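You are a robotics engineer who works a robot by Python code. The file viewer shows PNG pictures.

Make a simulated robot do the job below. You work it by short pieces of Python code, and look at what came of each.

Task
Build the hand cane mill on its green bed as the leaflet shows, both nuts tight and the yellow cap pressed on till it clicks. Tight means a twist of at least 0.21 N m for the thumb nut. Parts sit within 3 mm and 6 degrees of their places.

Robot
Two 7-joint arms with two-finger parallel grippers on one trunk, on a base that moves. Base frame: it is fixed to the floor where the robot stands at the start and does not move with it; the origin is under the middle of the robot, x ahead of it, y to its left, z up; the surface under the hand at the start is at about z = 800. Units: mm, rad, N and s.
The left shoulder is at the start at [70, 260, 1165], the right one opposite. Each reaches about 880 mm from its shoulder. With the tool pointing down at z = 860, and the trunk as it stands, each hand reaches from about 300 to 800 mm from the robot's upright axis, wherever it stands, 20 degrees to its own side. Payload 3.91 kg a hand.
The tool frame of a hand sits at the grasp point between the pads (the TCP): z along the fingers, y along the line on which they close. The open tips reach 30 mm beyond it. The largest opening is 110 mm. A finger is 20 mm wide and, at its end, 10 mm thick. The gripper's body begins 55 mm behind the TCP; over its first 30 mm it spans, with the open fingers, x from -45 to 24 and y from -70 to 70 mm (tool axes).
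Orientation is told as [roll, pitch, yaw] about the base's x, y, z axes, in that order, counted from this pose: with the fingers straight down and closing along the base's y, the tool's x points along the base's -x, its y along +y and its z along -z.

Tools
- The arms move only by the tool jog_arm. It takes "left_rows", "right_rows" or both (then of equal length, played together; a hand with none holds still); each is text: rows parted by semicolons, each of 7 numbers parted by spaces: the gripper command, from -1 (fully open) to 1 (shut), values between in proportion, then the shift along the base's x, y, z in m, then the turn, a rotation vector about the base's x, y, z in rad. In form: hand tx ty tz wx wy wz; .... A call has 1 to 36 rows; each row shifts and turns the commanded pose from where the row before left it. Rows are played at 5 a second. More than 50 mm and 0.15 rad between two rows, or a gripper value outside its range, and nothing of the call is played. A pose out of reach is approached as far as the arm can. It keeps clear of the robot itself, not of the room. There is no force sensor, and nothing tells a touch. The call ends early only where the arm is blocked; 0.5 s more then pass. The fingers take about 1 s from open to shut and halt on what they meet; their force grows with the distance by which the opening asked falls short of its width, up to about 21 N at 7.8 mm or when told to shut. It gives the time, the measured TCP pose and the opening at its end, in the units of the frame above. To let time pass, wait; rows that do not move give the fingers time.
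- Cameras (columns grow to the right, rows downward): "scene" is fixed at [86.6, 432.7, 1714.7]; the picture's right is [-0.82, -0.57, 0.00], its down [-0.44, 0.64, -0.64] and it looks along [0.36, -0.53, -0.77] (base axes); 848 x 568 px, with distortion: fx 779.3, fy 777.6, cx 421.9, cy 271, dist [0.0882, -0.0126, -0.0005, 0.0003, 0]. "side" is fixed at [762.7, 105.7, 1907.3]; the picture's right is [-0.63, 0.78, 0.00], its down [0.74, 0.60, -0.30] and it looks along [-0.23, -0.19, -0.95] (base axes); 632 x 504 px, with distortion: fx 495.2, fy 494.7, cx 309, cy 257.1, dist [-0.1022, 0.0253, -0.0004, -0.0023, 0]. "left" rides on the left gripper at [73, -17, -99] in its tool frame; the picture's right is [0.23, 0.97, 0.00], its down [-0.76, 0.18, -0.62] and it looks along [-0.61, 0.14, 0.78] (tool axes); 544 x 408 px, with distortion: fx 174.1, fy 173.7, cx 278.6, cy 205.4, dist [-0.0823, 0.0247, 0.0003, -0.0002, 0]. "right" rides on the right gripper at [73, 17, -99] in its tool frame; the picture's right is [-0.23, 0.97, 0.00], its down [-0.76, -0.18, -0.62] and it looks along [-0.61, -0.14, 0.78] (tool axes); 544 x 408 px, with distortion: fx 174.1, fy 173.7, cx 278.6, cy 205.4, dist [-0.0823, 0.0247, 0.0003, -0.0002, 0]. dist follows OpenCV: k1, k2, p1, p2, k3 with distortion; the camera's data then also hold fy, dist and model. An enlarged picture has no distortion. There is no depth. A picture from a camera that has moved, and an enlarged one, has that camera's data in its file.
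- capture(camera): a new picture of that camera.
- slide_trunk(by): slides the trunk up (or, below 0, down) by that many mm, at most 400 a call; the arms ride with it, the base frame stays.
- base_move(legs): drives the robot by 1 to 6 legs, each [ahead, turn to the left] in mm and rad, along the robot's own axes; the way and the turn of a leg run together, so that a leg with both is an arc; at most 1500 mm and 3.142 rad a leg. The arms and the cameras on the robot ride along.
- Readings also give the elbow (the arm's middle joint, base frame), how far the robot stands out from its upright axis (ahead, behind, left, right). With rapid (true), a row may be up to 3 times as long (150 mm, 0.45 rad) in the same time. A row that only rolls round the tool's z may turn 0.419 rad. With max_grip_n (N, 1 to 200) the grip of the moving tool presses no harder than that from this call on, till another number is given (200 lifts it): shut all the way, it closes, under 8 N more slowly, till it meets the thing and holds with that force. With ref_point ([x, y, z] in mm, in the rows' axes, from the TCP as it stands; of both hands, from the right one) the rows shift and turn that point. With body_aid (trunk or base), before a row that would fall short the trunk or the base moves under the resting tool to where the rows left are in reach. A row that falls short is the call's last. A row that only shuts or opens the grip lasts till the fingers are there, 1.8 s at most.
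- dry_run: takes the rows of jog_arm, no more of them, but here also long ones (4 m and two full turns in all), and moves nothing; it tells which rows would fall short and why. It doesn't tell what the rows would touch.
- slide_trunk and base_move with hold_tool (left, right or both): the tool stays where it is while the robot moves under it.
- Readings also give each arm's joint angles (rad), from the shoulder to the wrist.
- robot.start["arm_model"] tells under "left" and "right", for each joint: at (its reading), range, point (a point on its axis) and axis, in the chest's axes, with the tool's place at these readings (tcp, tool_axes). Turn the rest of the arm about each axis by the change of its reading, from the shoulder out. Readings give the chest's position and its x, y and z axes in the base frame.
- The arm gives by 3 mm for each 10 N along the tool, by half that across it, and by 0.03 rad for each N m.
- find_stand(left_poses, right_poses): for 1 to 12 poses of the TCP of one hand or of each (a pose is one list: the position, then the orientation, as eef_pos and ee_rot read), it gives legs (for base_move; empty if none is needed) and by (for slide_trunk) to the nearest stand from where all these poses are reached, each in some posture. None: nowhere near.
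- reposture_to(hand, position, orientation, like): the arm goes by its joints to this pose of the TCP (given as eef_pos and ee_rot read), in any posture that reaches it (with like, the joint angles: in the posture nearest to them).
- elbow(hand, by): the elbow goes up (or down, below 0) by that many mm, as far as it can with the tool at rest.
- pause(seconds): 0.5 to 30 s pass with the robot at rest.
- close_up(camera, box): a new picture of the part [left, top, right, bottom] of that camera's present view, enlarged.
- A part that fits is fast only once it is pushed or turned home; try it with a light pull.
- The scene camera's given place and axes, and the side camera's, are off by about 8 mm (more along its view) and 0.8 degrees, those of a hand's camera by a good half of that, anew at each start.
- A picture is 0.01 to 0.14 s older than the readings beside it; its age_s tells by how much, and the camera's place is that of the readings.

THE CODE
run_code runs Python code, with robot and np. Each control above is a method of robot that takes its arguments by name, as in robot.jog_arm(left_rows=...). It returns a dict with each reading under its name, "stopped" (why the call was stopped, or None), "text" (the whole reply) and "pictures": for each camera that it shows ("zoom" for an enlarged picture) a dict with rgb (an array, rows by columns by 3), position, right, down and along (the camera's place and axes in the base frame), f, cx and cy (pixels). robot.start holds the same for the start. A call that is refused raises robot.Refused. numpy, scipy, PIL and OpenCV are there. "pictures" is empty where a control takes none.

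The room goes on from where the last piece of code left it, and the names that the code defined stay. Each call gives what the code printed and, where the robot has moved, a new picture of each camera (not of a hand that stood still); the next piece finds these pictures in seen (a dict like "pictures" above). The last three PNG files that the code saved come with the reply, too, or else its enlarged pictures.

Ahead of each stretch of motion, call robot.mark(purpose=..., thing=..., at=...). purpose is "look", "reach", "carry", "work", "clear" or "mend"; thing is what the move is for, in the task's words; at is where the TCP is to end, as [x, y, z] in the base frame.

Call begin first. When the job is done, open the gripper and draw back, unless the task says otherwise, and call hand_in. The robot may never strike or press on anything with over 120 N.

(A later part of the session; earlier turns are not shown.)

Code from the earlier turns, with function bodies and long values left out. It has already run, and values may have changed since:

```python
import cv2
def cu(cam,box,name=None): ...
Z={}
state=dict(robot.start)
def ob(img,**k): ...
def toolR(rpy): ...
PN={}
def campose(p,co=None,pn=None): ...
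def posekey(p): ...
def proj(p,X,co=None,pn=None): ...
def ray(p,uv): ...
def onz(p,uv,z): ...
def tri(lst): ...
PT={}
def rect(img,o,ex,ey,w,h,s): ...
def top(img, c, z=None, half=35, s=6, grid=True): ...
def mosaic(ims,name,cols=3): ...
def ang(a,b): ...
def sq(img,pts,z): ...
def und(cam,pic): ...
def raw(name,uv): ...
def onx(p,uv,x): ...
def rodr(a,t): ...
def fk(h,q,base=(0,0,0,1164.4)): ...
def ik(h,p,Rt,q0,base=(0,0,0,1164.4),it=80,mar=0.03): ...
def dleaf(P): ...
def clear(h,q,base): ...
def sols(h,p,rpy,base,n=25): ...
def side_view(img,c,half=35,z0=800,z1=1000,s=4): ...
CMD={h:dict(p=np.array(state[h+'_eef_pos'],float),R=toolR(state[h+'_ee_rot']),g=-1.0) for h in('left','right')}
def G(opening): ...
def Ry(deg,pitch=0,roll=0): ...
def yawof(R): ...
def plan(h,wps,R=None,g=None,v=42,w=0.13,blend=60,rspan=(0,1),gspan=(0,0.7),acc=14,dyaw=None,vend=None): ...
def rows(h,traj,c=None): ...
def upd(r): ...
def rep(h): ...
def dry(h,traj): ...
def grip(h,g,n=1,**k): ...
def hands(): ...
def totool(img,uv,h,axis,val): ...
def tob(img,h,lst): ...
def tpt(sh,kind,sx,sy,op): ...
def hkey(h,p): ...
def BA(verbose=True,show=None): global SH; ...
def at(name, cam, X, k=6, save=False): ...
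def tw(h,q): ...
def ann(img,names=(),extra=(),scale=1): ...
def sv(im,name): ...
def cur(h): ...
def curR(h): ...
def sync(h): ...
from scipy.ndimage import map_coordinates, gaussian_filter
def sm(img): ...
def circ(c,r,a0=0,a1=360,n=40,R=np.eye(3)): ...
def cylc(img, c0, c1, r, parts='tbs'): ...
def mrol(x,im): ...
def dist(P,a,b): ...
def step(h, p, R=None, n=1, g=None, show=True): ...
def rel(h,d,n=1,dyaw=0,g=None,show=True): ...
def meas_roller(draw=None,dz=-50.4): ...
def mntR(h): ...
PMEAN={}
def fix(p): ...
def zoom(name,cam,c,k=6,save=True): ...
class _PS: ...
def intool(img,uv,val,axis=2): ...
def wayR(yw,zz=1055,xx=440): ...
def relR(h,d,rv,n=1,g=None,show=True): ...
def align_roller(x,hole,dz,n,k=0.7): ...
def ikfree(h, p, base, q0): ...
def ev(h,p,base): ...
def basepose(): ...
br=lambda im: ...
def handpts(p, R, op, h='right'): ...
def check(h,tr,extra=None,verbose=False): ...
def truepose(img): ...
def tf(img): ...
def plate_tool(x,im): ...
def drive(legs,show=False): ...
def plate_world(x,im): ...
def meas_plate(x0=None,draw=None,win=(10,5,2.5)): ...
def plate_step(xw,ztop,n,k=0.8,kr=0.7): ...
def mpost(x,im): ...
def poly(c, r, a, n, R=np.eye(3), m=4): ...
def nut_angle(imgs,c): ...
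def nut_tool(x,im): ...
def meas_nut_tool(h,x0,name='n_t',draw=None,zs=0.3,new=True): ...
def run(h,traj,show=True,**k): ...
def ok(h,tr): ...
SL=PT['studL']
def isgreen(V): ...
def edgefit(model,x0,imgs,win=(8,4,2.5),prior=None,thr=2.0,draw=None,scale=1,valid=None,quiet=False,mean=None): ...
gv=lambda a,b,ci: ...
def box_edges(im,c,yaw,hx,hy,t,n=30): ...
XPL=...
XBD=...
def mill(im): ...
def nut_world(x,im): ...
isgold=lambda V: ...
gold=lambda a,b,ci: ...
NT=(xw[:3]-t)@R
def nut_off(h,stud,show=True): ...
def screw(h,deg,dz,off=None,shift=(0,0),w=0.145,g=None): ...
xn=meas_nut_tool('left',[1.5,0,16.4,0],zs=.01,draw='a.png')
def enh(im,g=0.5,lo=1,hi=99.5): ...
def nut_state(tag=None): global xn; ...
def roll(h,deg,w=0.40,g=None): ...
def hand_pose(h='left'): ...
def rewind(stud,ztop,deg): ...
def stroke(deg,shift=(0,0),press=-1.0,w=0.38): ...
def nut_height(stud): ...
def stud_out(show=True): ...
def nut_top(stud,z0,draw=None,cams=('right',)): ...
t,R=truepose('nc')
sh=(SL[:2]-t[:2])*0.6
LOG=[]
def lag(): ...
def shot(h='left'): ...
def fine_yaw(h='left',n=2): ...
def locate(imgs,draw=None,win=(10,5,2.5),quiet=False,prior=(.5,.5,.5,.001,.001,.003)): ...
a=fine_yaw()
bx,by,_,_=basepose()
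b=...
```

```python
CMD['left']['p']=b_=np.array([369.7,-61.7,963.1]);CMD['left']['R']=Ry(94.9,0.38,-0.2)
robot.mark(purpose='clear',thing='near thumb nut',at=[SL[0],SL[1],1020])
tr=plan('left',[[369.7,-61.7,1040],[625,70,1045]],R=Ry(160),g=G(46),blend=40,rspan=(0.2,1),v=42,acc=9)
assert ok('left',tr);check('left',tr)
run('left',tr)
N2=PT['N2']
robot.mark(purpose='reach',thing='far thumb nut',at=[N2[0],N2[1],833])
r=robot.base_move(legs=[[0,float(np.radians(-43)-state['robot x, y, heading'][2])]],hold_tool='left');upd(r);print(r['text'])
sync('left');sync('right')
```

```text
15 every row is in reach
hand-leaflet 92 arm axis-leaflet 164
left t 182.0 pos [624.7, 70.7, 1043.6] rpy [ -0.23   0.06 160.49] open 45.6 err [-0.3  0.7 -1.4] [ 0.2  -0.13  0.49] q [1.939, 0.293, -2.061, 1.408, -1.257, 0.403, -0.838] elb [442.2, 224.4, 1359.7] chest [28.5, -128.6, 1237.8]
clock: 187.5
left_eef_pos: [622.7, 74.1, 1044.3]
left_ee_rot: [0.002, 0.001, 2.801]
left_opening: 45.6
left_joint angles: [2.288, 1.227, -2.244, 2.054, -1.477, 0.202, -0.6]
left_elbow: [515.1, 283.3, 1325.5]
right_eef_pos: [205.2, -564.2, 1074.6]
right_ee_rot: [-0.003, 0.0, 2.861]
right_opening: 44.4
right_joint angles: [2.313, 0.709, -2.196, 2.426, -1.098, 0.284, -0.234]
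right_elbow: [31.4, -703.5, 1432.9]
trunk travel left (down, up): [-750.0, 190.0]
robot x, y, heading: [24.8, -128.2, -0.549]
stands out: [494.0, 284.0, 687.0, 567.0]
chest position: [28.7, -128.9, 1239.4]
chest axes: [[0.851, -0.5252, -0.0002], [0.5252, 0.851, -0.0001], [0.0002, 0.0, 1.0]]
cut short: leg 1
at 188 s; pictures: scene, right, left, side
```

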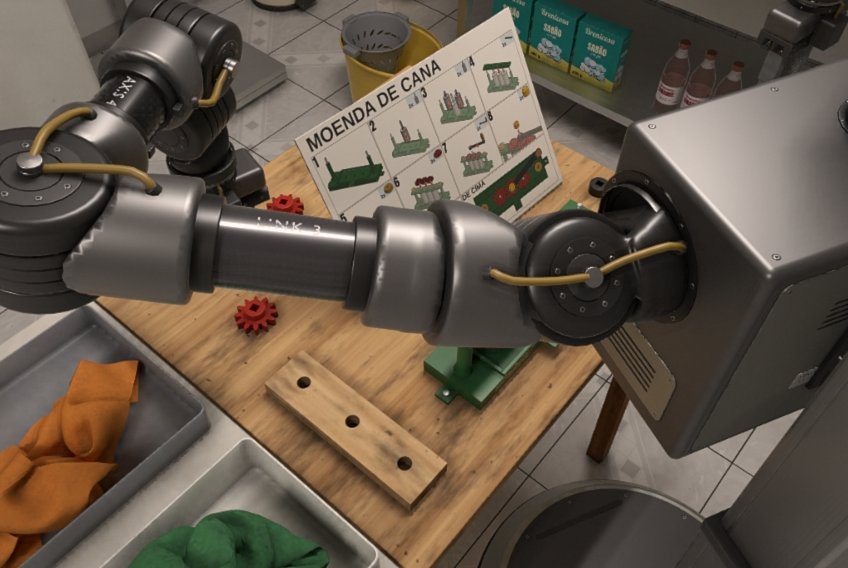

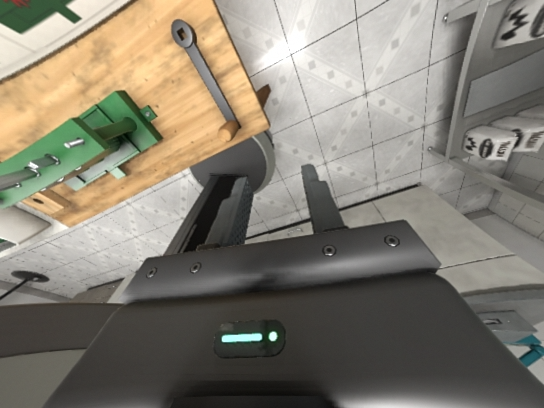

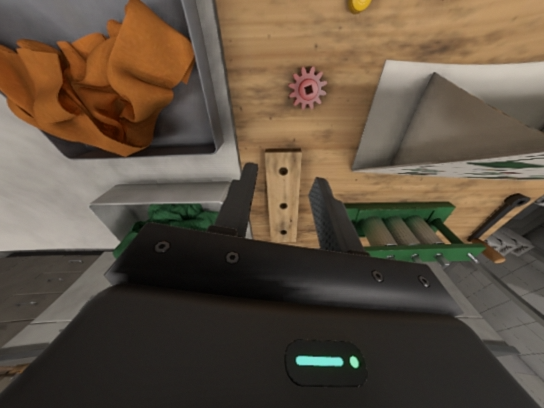

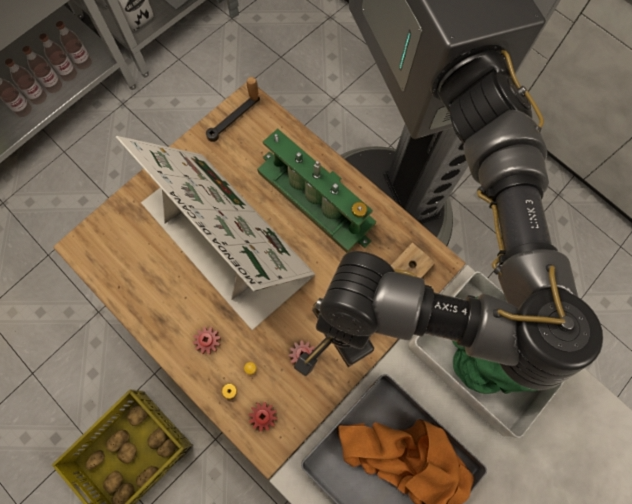

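```python
def prepos(X,dturn):
    bx,by,_,_=basepose();d=rodr([0,0,1],-dturn)@(np.array(X,float)-[bx,by,0]);return d+[bx,by,0]
dt=np.radians(-43)-state['robot x, y, heading'][2]
pre=prepos([N2[0],N2[1],915],dt);print(pre)
tr=plan('left',[pre],R=Ry(180.5-np.degrees(dt)),v=40,acc=9)
assert ok('left',tr);check('left',tr)
run('left',tr)
b=basepose();q=np.array(state['left_joint angles']);print('clear after turn',clear('left',q,(b[0],b[1],b[2]+dt,b[3])))
drive([[0,float(dt)]]);rep('left')
at('l6_a','left',N2,k=3);at('l6_b','left',(PT['GA']+PT['CAP'])/2,k=3);at('l6_c','left',(PT['GB']+PT['GC'])/2,k=2.5)
mosaic([ann(k,PT.keys()) for k in('l6_a','l6_b','l6_c')],'a.png',2)
```

```text
[798.44805272 113.98756772 915.        ]
10 every row is in reach
hand-leaflet 97 arm axis-leaflet 173
left t 189.9 pos [798.4, 112.7, 913.5] rpy [  -0.06   -0.23 -168.05] open 45.6 err [-0.  -1.3 -1.5] [ 0.01  0.24 -0.09] q [1.719, 0.962, -2.211, 1.051, -1.154, 0.328, -0.679] elb [582.1, 180.2, 1256.3] chest [30.1, -129.5, 1240.3]
clear after turn 183.62768998713918
(191.7, [32.4, -130.0, -0.75])
left t 191.7 pos [831.5, -40.2, 913.6] rpy [   0.      0.11 -179.28] open 45.6 err [0. 0. 0.] [0. 0. 0.] q [1.721, 0.969, -2.208, 1.065, -1.15, 0.314, -0.672] elb [631.1, 70.2, 1260.0] chest [30.6, -129.2, 1240.3]
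at 192 s; pictures: scene, right, left, side, a.png
```

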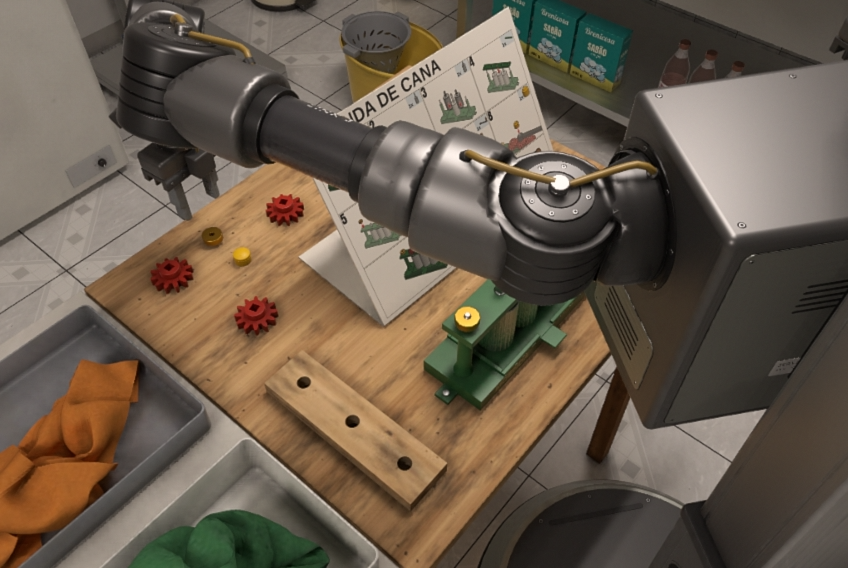

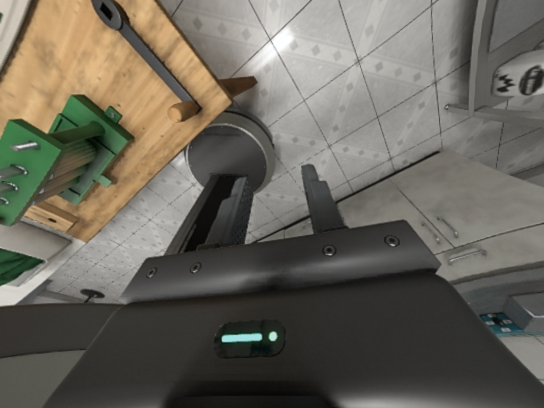

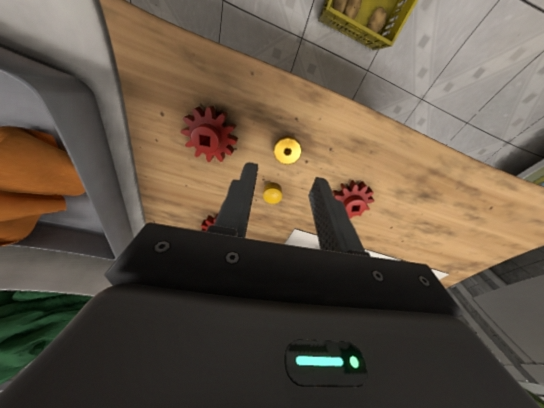

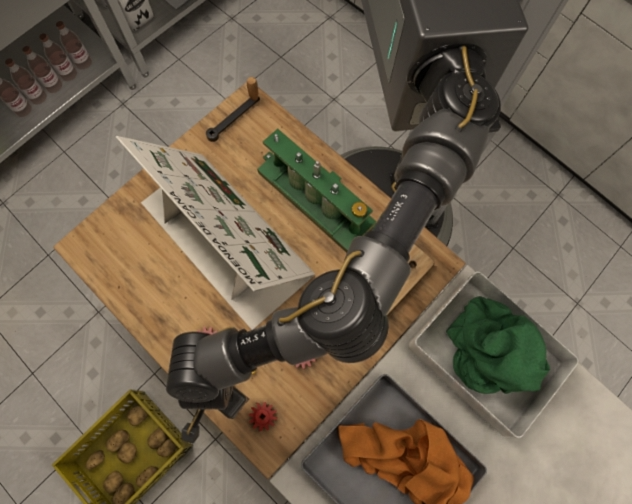

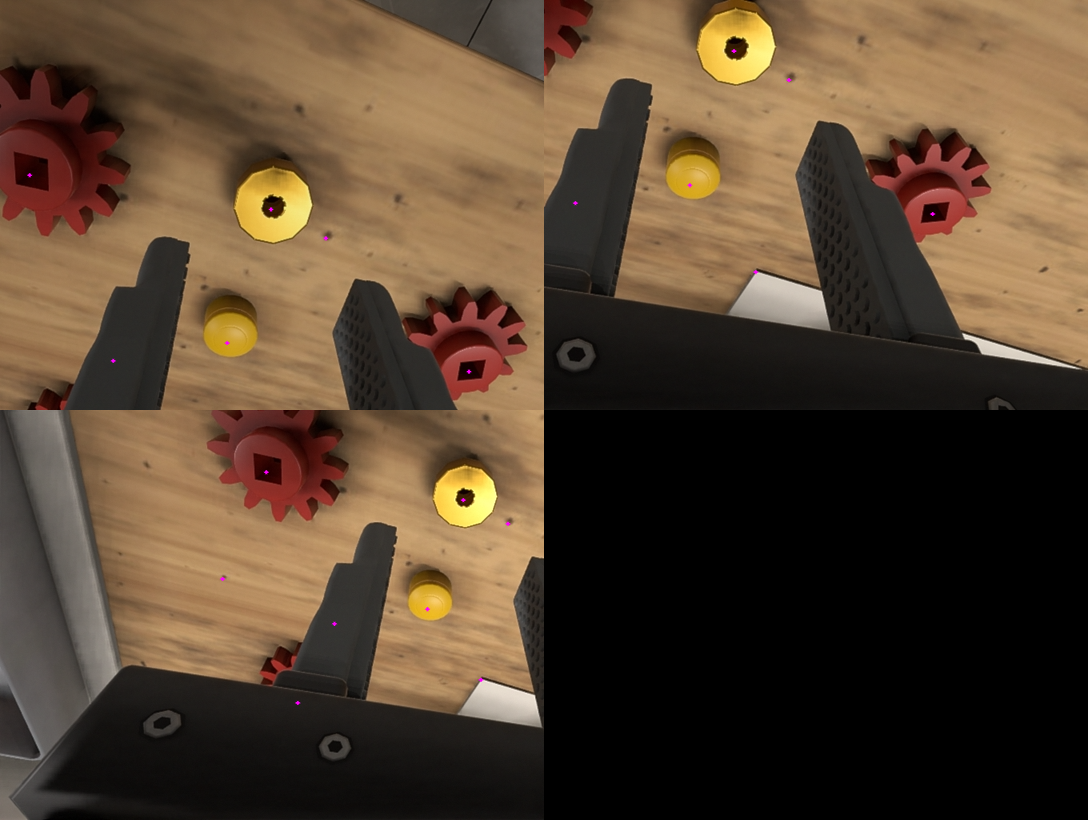

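```python
ob('l6_a',N2=(273,206.5),GB=(32,172),GA=(471.5,370),sp1=(328,235.5));ob('l6_b',lfB=(757.5-544,270))
def BA2(show):
    # keep the mill's model in step with the fit
    m0=PT['hM'].copy();BA(verbose=False,show=show);d=PT['hM']-m0;XPL[:3]+=d;XBD[:3]+=d;print('mill shift',d.round(2))
BA2(['N2','GA','GB','GC'])
t,R=truepose('l6_a');print(t,yawof(R));CMD['left']['p']=t;CMD['left']['R']=R
N2=PT['N2']
tr=plan('left',[[N2[0],N2[1],870],[N2[0],N2[1],833]],R=Ry(180.5),g=G(42),v=22,acc=8,blend=15,vend=(12,6))
assert ok('left',tr);check('left',tr)
run('left',tr)
xn=meas_nut_tool('left',[0,0,state['left_eef_pos'][2]-816.3,0],zs=.01,draw='a.png')
```

```text
GA [ 781.4 -157.5  825.8] [0.3 0.3 1. ]
GB [826.6  44.4 825.8] [0.3 0.3 1. ]
GC [671.4  27.3 825.8] [0.3 0.3 1. ]
N2 [831.9 -45.3 816.1] [0.3 0.3 1. ]
res r4_c studL [ 3.5 -1.1]
rms 0.5969773579723011
mill shift [ 0.05 -0.1  -0.19]
[832.11281276 -40.02617374 913.23722478] [  -0.02238596    0.12267602 -179.26795161]
8 every row is in reach
hand-leaflet 124 arm axis-leaflet 136
left t 193.7 pos [831.4, -44.8, 831.3] rpy [  -0.06    0.11 -179.28] open 42.6 err [-0.5  0.5 -1.7] [ 0.06 -0.11  0.22] q [1.501, 0.897, -2.18, 0.93, -0.988, 0.337, -0.66] elb [633.9, 45.1, 1201.0] chest [30.0, -129.7, 1240.3]
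fit [ 0.52  0.18 15.   -0.01] n 69 med 0.41
nut angle -0.4
at 194 s; pictures: scene, left, side, a.png
```

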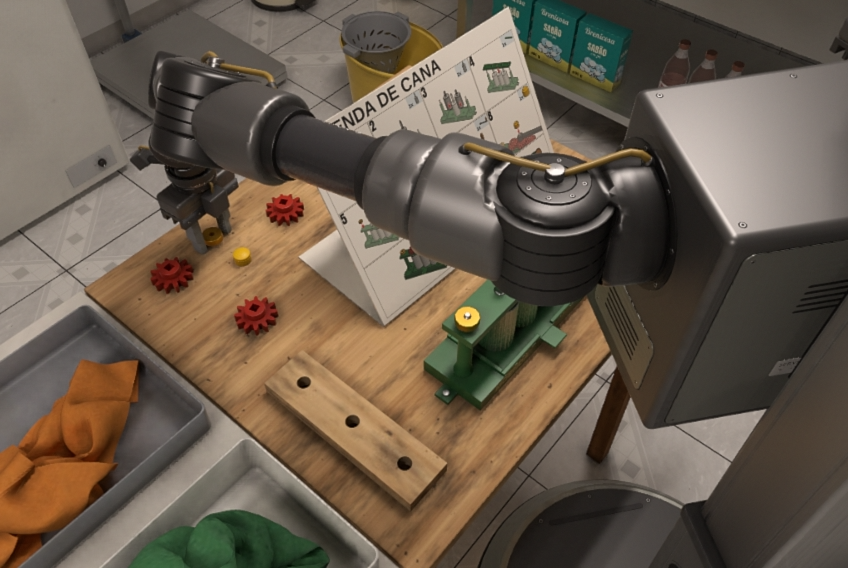

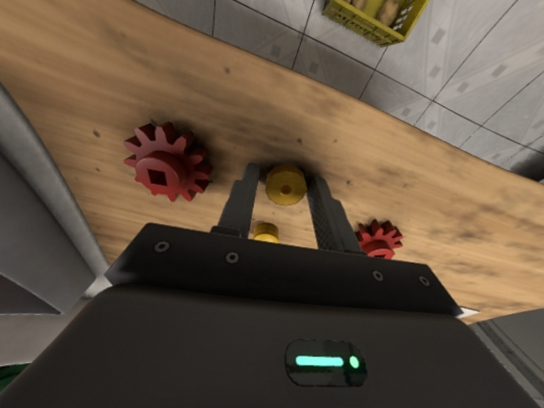

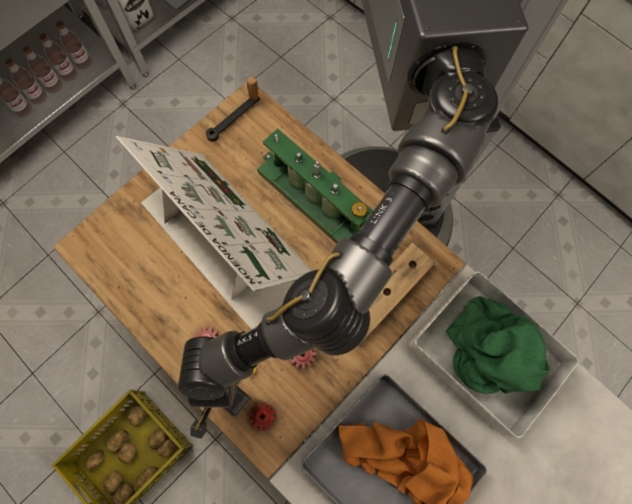

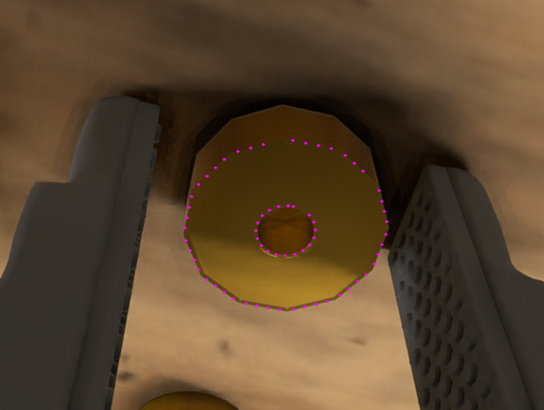

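```python
rel('left',[0.2,0,1.2],g=G(36),show=False)
grip('left',1.0)
zrel=state['left_eef_pos'][2]-816.1
xn=meas_nut_tool('left',[0,0,16.2,0],zs=.01)
CMD['left']['p']=np.array([N2[0],N2[1],832.4])
SR=PT['studR'];NUTX=[(x,y,33) for x in(-16,16) for y in(-16,16)]
def simq(h,tr):
    q=np.array(state[h+'_joint angles'])
    for g,p,R in tr:
        q2=ik(h,p,R,q,basepose(),mar=0.0);q=q if q2 is None else q2
    return q
for yw in(-95,-105):
  for wps in([[N2[0],N2[1],930],[700,-110,1122],[570,-200,1122],[SR[0]+8,SR[1],1050],[SR[0],SR[1],995]],):
    tr=plan('left',wps,R=Ry(yw),dyaw=(yw+179.5),blend=[60,35,40,30],rspan=(0.15,0.85),v=40,acc=8,vend=(20,9))
    dry('left',tr);check('left',tr,NUTX);print(simq('left',tr).round(2))
```

```text
left t 195.2 pos [832.0, -44.5, 833.7] rpy [  -0.06    0.   -179.28] open 30.3 err [-0.1  0.8 -0.5] [0.06 0.   0.22] q [1.504, 0.899, -2.18, 0.93, -0.991, 0.339, -0.661] elb [635.3, 47.1, 1208.0] chest [30.1, -129.8, 1240.3]
fit [ 0.53 -0.24 16.2  -0.01] n 58 med 0.41
nut angle -0.6
26 every row is in reach
hand-leaflet 26 arm axis-leaflet 110
[ 1.92  0.14 -1.92  2.31 -1.12  0.07  2.78]
26 every row is in reach
hand-leaflet 26 arm axis-leaflet 110
[ 1.92  0.14 -1.92  2.31 -1.12  0.07  2.61]
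at 195 s; pictures: scene, left, side, 613_zoom.png
```

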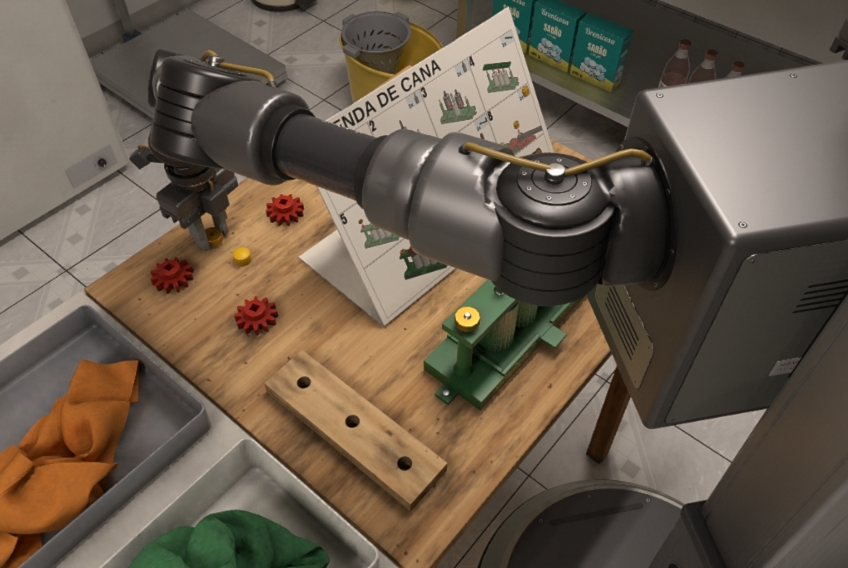

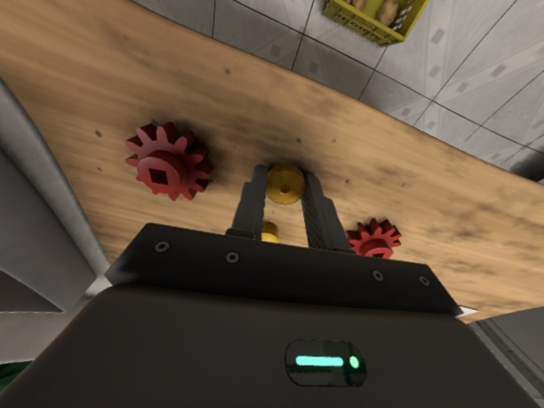

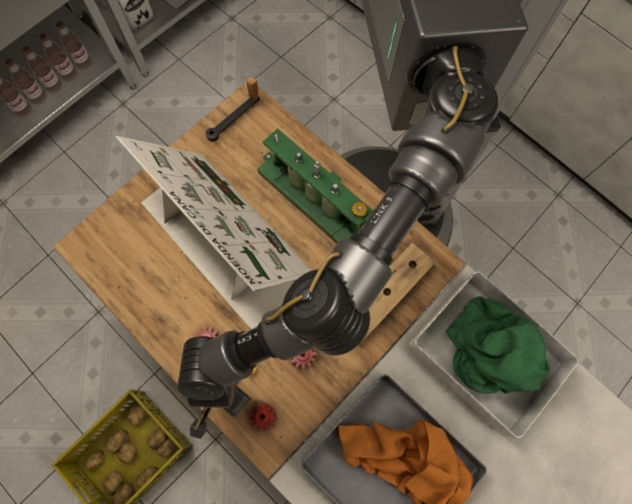

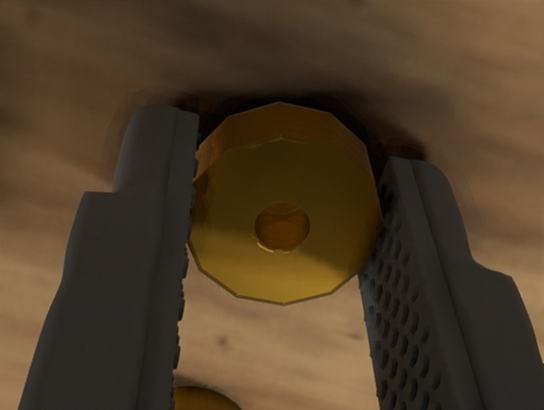

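```python
for zz in(1132,1122):
    tr=plan('left',[[N2[0],N2[1],930],[705,-110,zz],[570,-200,zz],[SR[0]+8,SR[1],1050],[SR[0],SR[1],993]],R=Ry(-95),dyaw=84.5,blend=[60,35,40,30],rspan=(0.15,0.85),v=38,acc=8,vend=(20,9))
    good=ok('left',tr)
    if good: break
assert good;check('left',tr,NUTX)
robot.mark(purpose='carry',thing='far thumb nut',at=[SR[0],SR[1],965])
run('left',tr)
t,R=hand_pose();print(t,yawof(R))
at('l7_a','left',tw('left',[0,0,25]),k=4);at('s_l7','scene',SR+[0,0,20]);at('d_l7','side',SR+[0,0,20]);at('r_l7','right',SR+[0,0,15])
mosaic([Z[k]['rgb'] for k in('s_l7','d_l7','l7_a','r_l7')],'a.png',2)
```

```text
28 every row is in reach
hand-leaflet 36 arm axis-leaflet 116
left t 201.2 pos [345.9, -312.0, 996.3] rpy [  0.06   0.11 -95.28] open 30.3 err [-2.1 -1.1  3.3] [ 0.11 -0.07 -0.28] q [1.97, 0.12, -1.976, 2.309, -1.052, 0.07, 2.782] elb [525.4, -215.5, 1375.4] chest [28.8, -130.4, 1240.4]
[ 346.77540337 -311.68403005  995.85905993] [  0.08866494   0.02162258 -95.28951835]
at 201 s; pictures: scene, left, side, a.png
```

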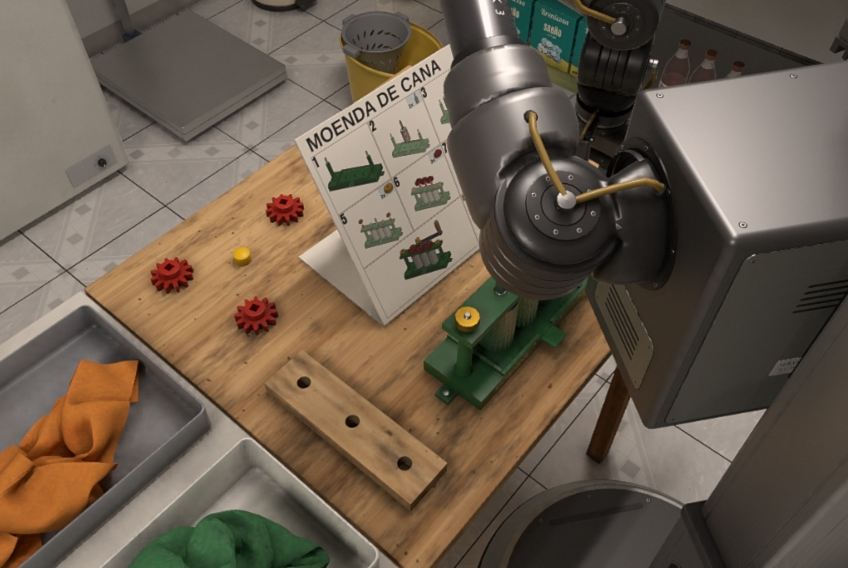

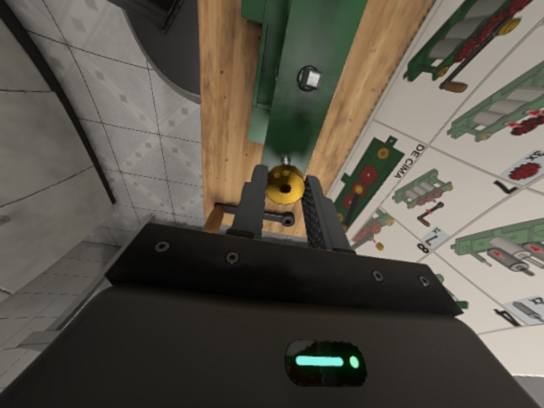

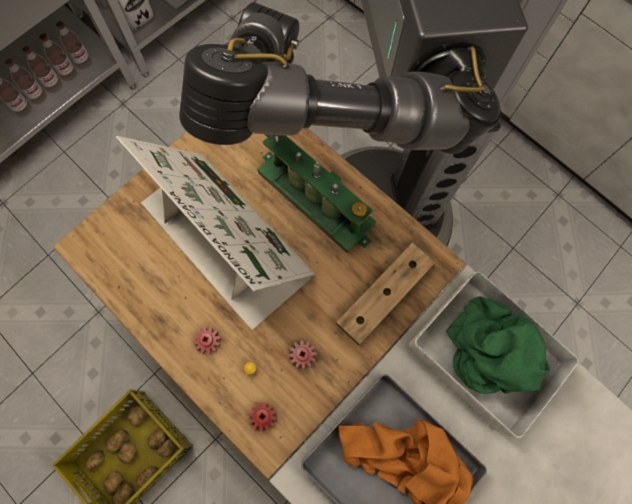

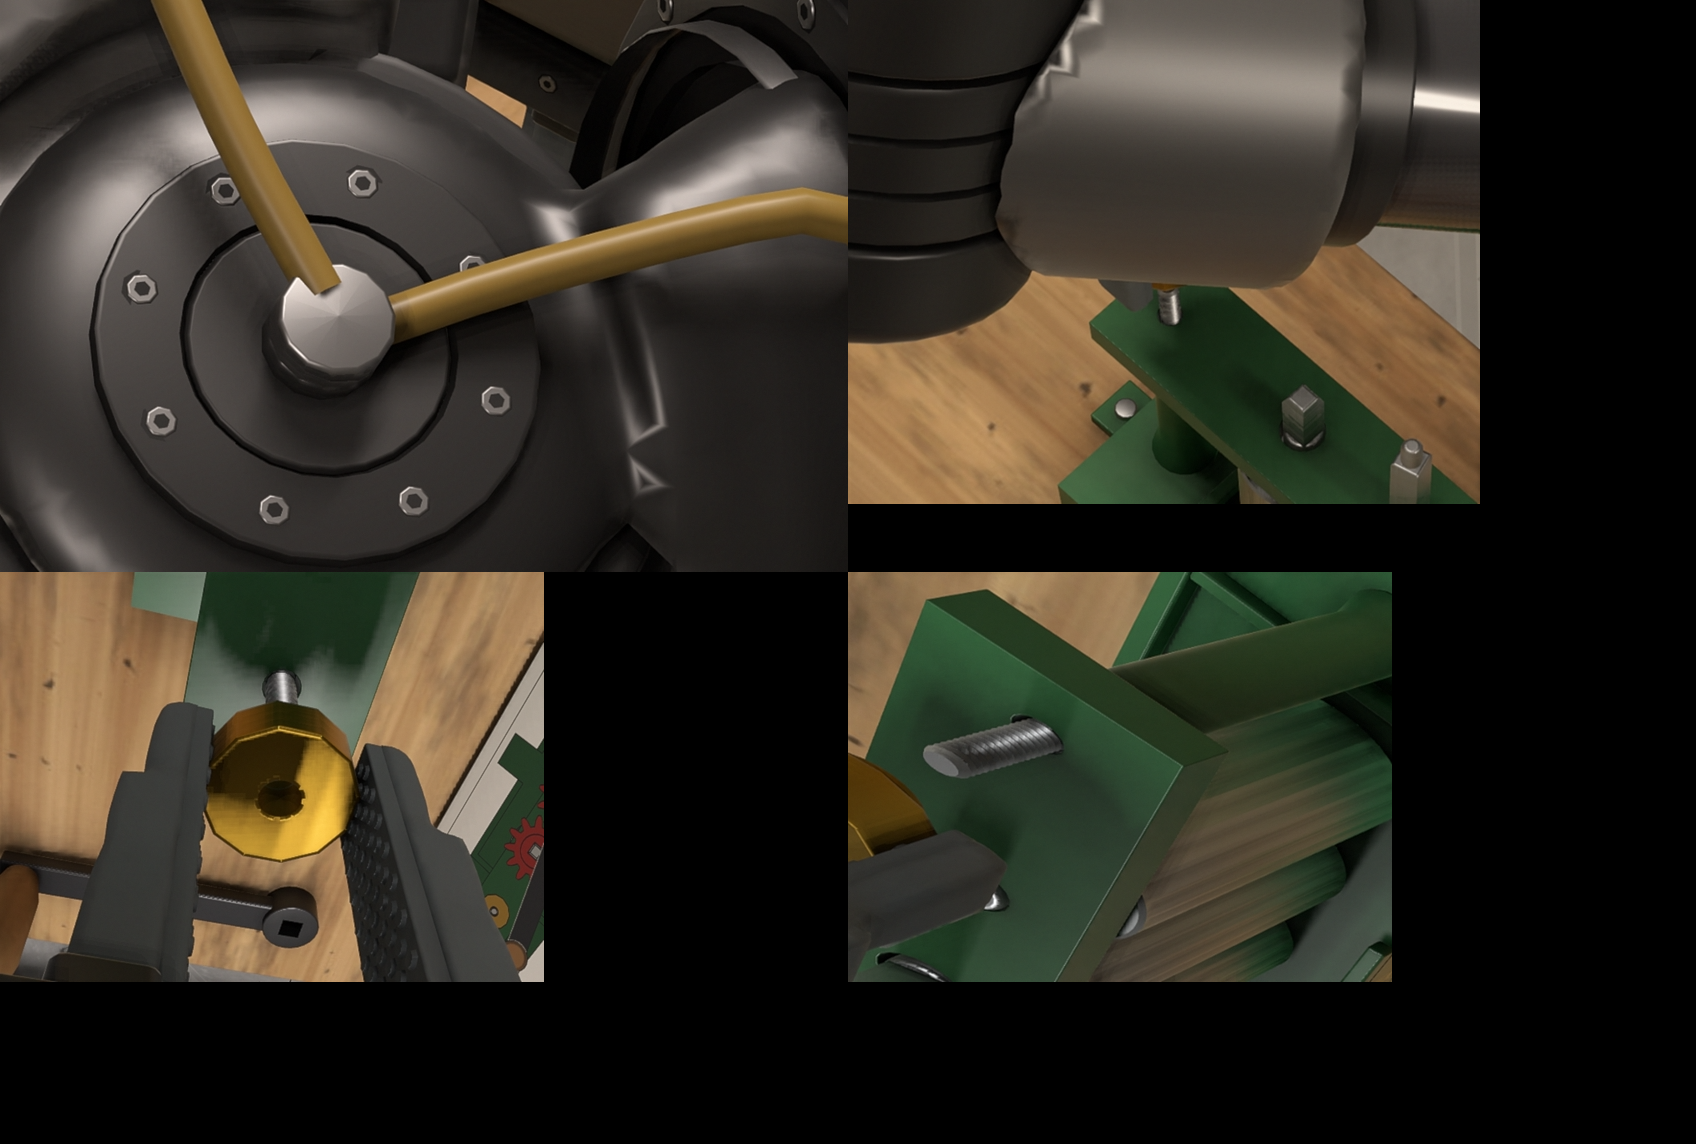

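```python
def mill(im):
    R=rodr([0,0,1],XPL[3])
    return box_edges(im,XPL[:3],XPL[3],XPL[4],XPL[5],12)+box_edges(im,XBD[:3],XBD[3],XBD[4],XBD[5],0)+[circ(XPL[:3]+R@[0,s,0],8.85,0,350,30) for s in HOLES]
HOLES=[-54,0,54]
def hand_pose(h='left',draw=None):
    zoom('nb',h,[272,140],k=2.0,save=False);zoom('nc',h,[283,150],k=4,save=False);zoom('nd',h,[283,75],k=3,save=False)
    return locate(['nb','nc','nd'],quiet=True,draw=draw)
def nut_off(h,stud,show=True,draw=None):
    t,R=hand_pose(h,draw);foot=t+R@(NT+[0,0,16]);e=stud[:2]-foot[:2]
    if show: print('foot',foot.round(2),'off',e.round(2),'rpy',yawof(R).round(2))
    return e,foot,R
xn=meas_nut_tool('left',[0.5,0,16.5,0],zs=.01);NT=xn[:3].copy()
e,foot,R=nut_off('left',SR,draw='b.png');print('tR px',proj('nd',PT['tR']))
rel('left',[*(e*0.7),951.5-foot[2]],n=3)
t,R=hand_pose();at('l8','left',tw('left',[0,0,17]),k=5);at('r_l8','right',SR+[0,0,12]);at('r_l8b','right',SR+[0,30,-30],k=3);locate(['r_l8','r_l8b'])
c0=t+R@NT
xw=edgefit(nut_world,[*c0,np.radians(yawof(R)[2])],['l8','r_l8'],valid=gold,win=(10,5,2.5),draw='a.png')
print('nut in tool',(xw[:3]-t)@R,'stud px',proj('r_l8',SR))
```

```text
fit [ 0.05 -0.01 16.5  -0.02] n 54 med 0.51
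nut angle -1.1
foot [ 346.84 -311.68  963.33] off [1.2  0.75] rpy [  0.1    0.02 -95.25]
tR px [357.52330826 221.48519124]
left t 202.1 pos [346.1, -309.7, 984.6] rpy [  0.06   0.11 -95.17] open 30.3 err [-2.8  0.7  3.4] [ 0.11 -0.07 -0.17] q [1.941, 0.117, -1.995, 2.304, -1.054, 0.035, 2.773] elb [530.9, -217.4, 1365.9] chest [28.9, -130.3, 1240.3]
located [ 117.73 -590.67 1074.28] [ -0.06  -0.01 152.69] corr [ 0.03 -0.07 -0.12] [-0.04  0.03 -0.06]
fit [ 348.02 -311.09  966.28   -1.65] n 66 med 0.54
nut in tool [-0.69039645  0.16808311 17.66132771] stud px [ 93.76676147 197.45293812]
at 202 s; pictures: scene, left, side, b.png, a.png
```

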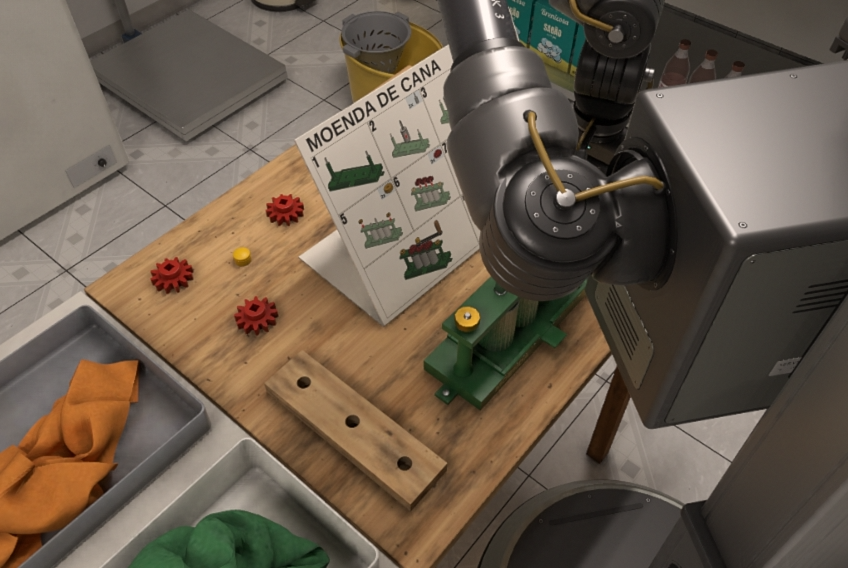

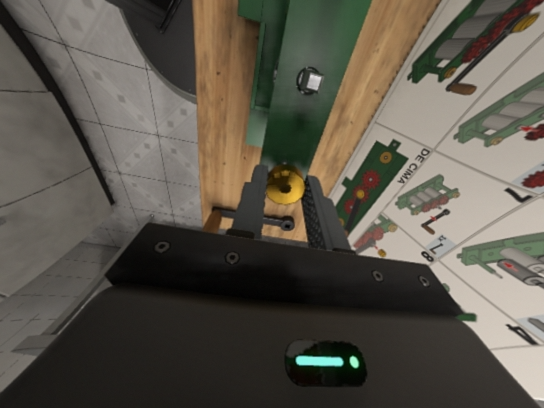

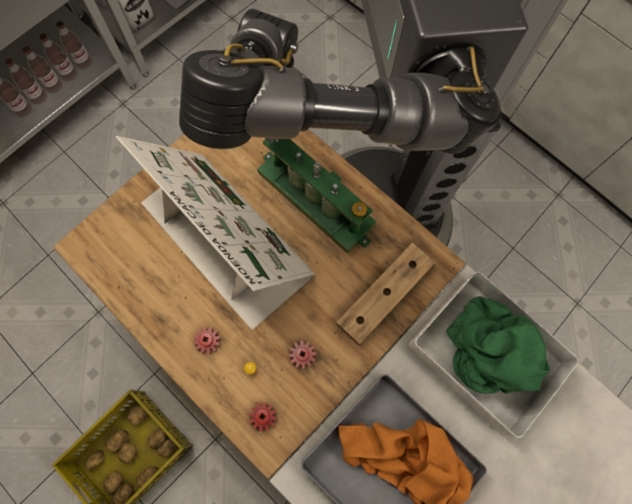

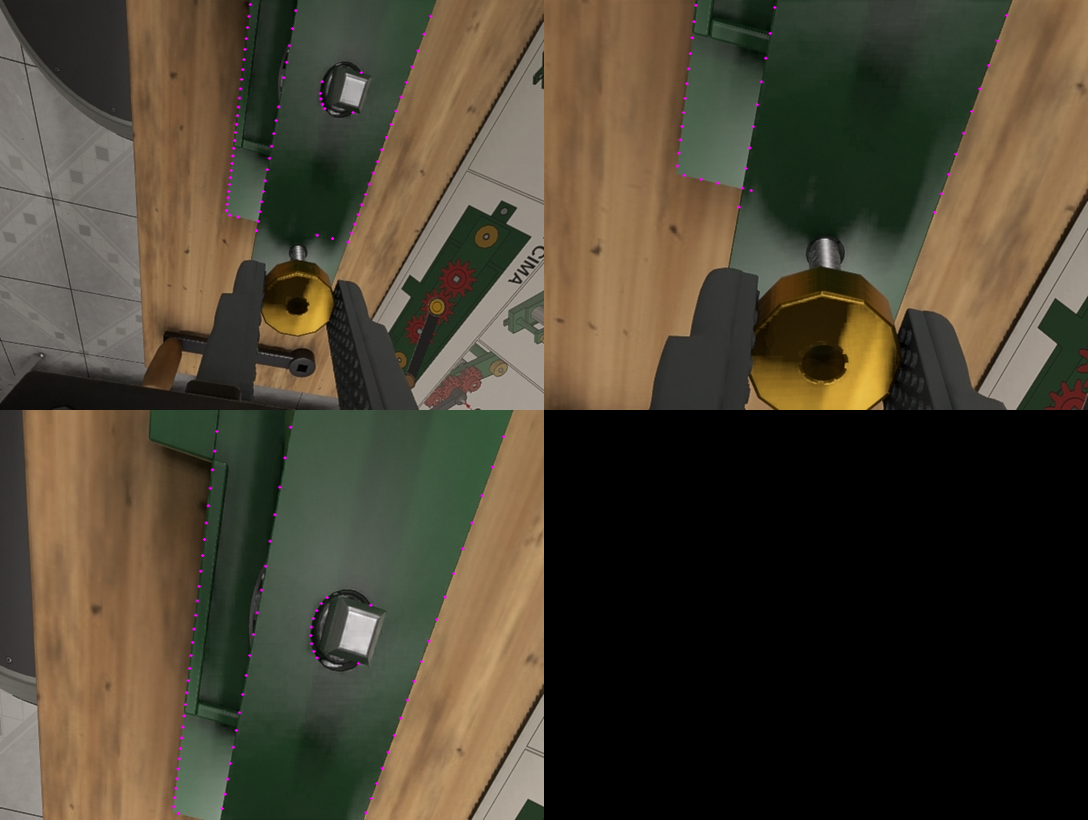

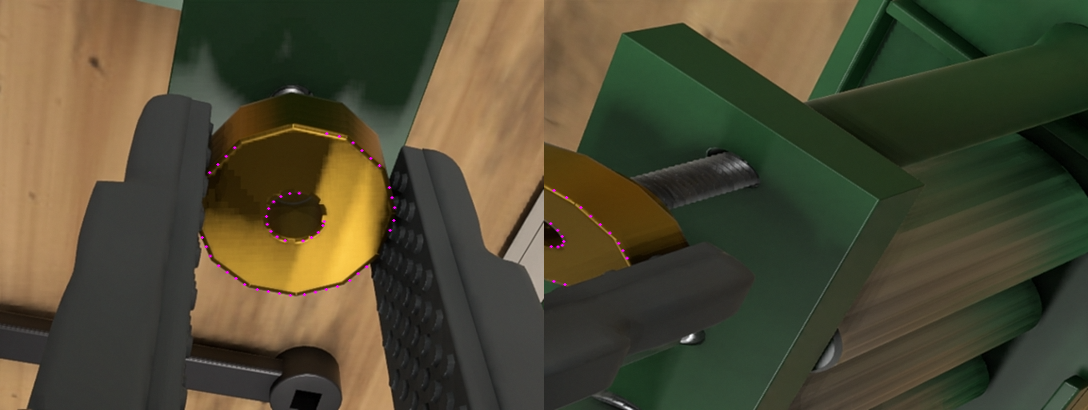

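```python
NT=(xw[:3]-t)@R
e,foot,R=nut_off('left',SR);z0=foot[2]
rel('left',[*(e*0.5),-7],n=3,show=False)
e,foot,R=nut_off('left',SR);print('went',z0-foot[2])
assert z0-foot[2]>5.3
rel('left',[*(e*0.5),930.8-foot[2]],n=5)
e,foot,R=nut_off('left',SR)
xn[:3]=NT;LOG=[];nut_state();stud_out();sv(cv2.resize(enh(LOG[0]),None,fx=2,fy=2),'a.png')
```

```text
foot [ 348.08 -311.05  950.25] off [-0.04  0.12] rpy [  0.19   0.04 -95.25]
foot [ 348.5  -311.79  943.33] off [-0.47  0.86] rpy [  0.18   0.12 -95.22]
went 6.921433673824254
left t 204.4 pos [347.9, -310.9, 967.1] rpy [  0.17   0.11 -95.17] open 29.2 err [-0.7 -1.   5.5] [ 0.1  -0.18 -0.17] q [1.895, 0.108, -2.018, 2.288, -1.056, -0.012, 2.761] elb [532.0, -224.3, 1348.1] chest [28.5, -130.2, 1240.5]
foot [ 348.42 -311.26  932.55] off [-0.39  0.32] rpy [  0.22  -0.02 -95.2 ]
yaw -95.2 z 967.1 cmd z 961.6 open 29.2 nut [-0.6  -0.13 17.66] angle -9.2 J7 2.761
stud out -0.9
at 204 s; pictures: scene, left, side, a.png
```

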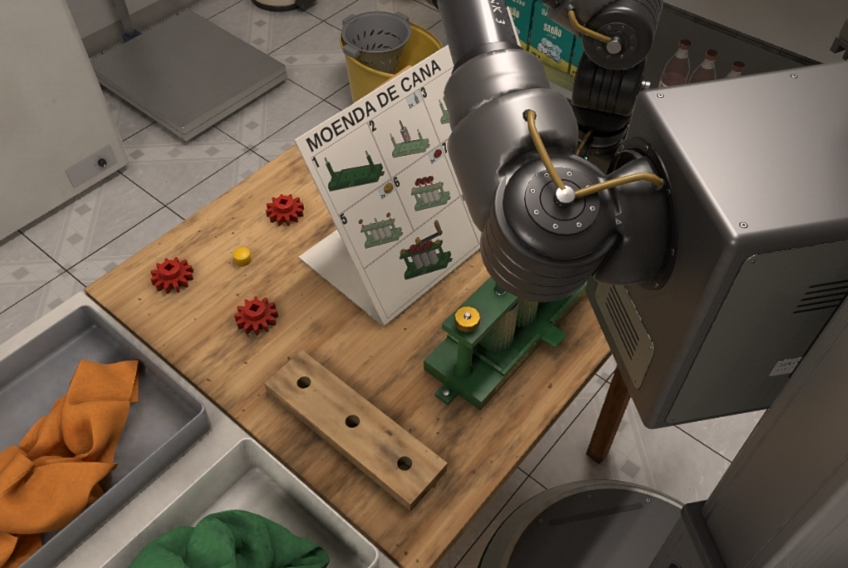

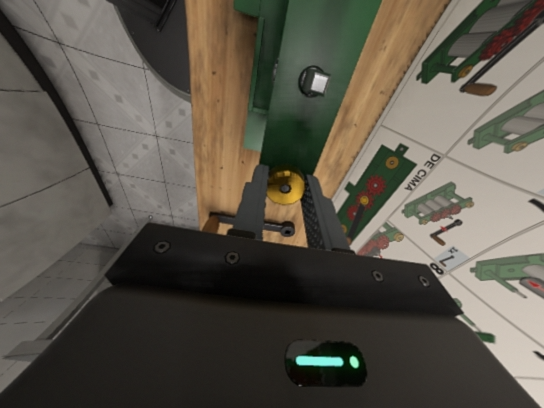

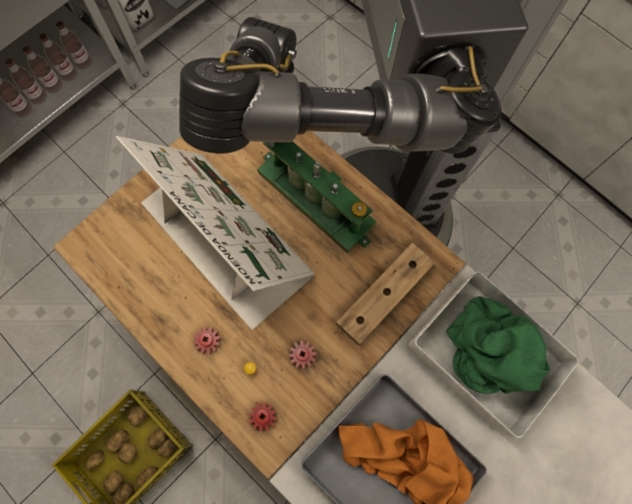

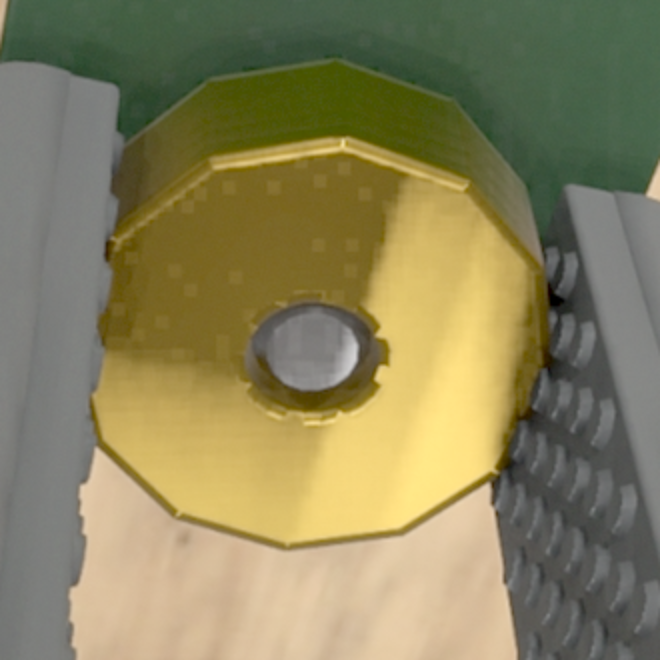

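```python
robot.mark(purpose='work',thing='far thumb nut',at=[SR[0],SR[1],961])
tr=roll('left',-320,w=0.3);assert ok('left',tr)
run('left',tr)
e,foot,R=nut_off('left',SR)
def nut_top(stud,z0,draw=None):
    t,R=hand_pose('left');at('nl','left',[stud[0],stud[1],z0],k=5)
    at('nr','right',[stud[0],stud[1],z0]);at('nr2','right',stud+[0,30,-30],k=3);locate(['nr','nr2'],quiet=True)
    best=None
    for a in np.radians(np.arange(0,30,1.5)):
        s=0
        for im in('nl','nr'):
            A=np.concatenate(poly(np.array([*stud[:2],z0]),14.8,a,12,m=7));B=np.concatenate(poly(np.array([*stud[:2],z0]),15.8,a,12,m=7))
            va,vb=[np.stack([map_coordinates(sm(im)[...,k],proj(im,X).T[::-1],order=1,mode='nearest') for k in range(3)],-1) for X in(A,B)]
            s+=np.linalg.norm(va-vb,axis=1).mean()
        if best is None or s>best[0]: best=(s,a)
    x=edgefit(lambda x,im:poly(x[:3],15.3,x[3],12,m=6),[stud[0],stud[1],z0,best[1]],['nl','nr'],valid=gold,win=(7,4,2),prior=[.15,.15,3,.1],draw=draw,quiet=True)
    print('nut top',x[:3].round(2),'flat at',round(np.degrees(x[3])%30,1),'hand',t.round(2),yawof(R).round(1));return x,t
xn[:2]=NT[:2]
t,R,q=rewind(SR,947.7,326)
x,t=nut_top(SR,947.7,'a.png')
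```

```text
20 every row is in reach
left t 208.8 pos [347.6, -310.2, 965.1] rpy [  0.11  -0.06 -55.18] open 29.1 err [-1.  -0.3  3.5] [ 0.02 -0.13 -0.18] q [1.92, 0.094, -2.051, 2.288, -1.016, -0.01, -2.819] elb [529.5, -225.2, 1357.0] chest [29.4, -130.9, 1240.6]
foot [ 348.51 -310.99  931.63] off [-0.47  0.06] rpy [  0.14  -0.06 -54.8 ]
16 every row is in reach
hand [ 348.41 -311.24  964.21] [  0.02  -0.11 -88.97] nut in tool [ 0.35 -0.38 16.51] J7 2.864
nut top [ 348.31 -311.04  947.81] flat at 27.0 hand [ 348.42 -311.26  964.24] [  0.   -0.1 -89. ]
at 213 s; pictures: scene, left, side, a.png
```

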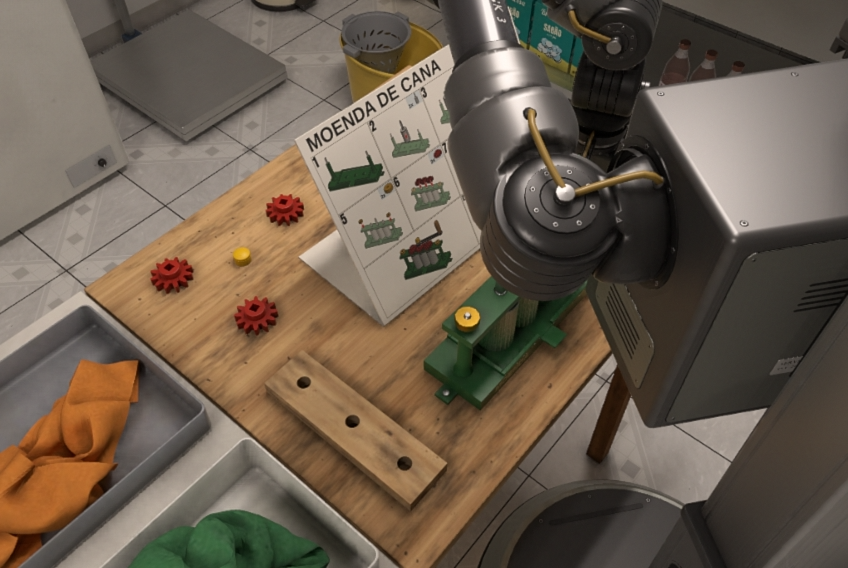

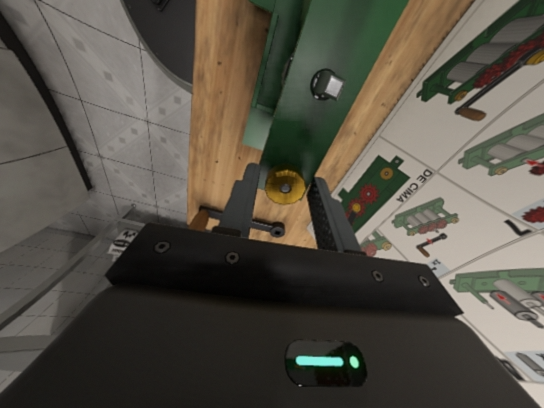

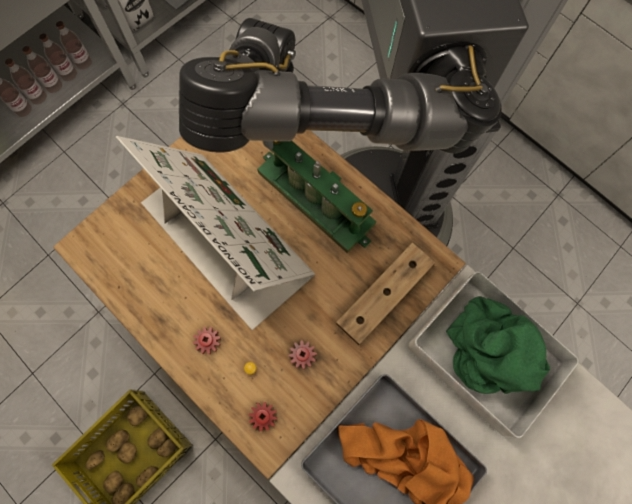

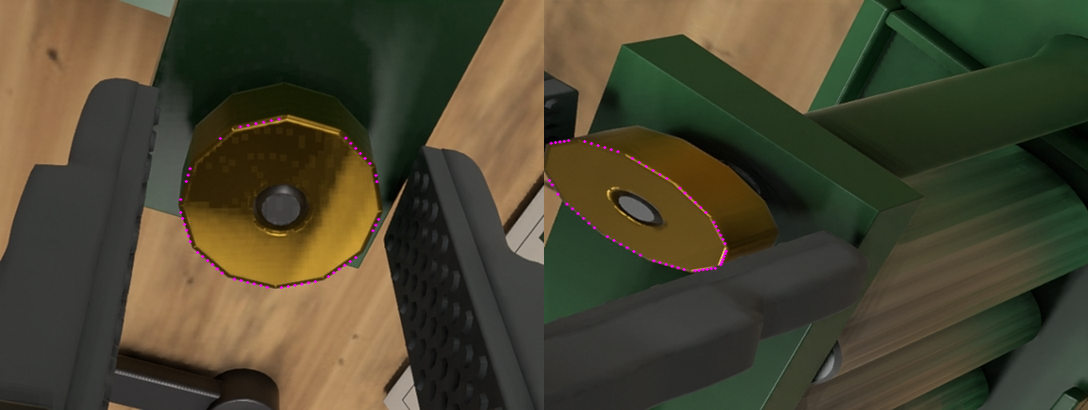

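```python
zt=947.8;xn[:2]=0
for k in range(3):
    sh=(SR[:2]+[0.2,-0.1]-t[:2])*0.6
    stroke(-326,shift=sh,press=-1.0)
    c=CMD['left'];dz=np.clip((zt-1.13+17)-(t[2]-1.0),-1,1)
    run('left',[(G(42),c['p']+[0,0,dz],c['R'])],show=False)
    run('left',roll('left',326),show=False)
    x,t=nut_top(SR,zt-1.13,'a.png');print(state['left_joint angles'][6])
    assert abs(x[2]-(zt-1.13))<0.5
    zt=x[2]
```

```text
nut top [ 348.29 -311.05  946.7 ] flat at 12.4 hand [ 347.85 -309.89  964.57] [  0.1   0.  -89. ]
2.871
nut top [ 348.34 -310.94  945.55] flat at 27.4 hand [ 348.94 -310.87  962.63] [  0.   -0.  -89.2]
2.862
nut top [ 348.27 -311.    944.49] flat at 11.4 hand [ 347.7  -311.78  960.34] [ -0.    0.2 -89. ]
2.862
at 241 s; pictures: scene, left, side, a.png
```

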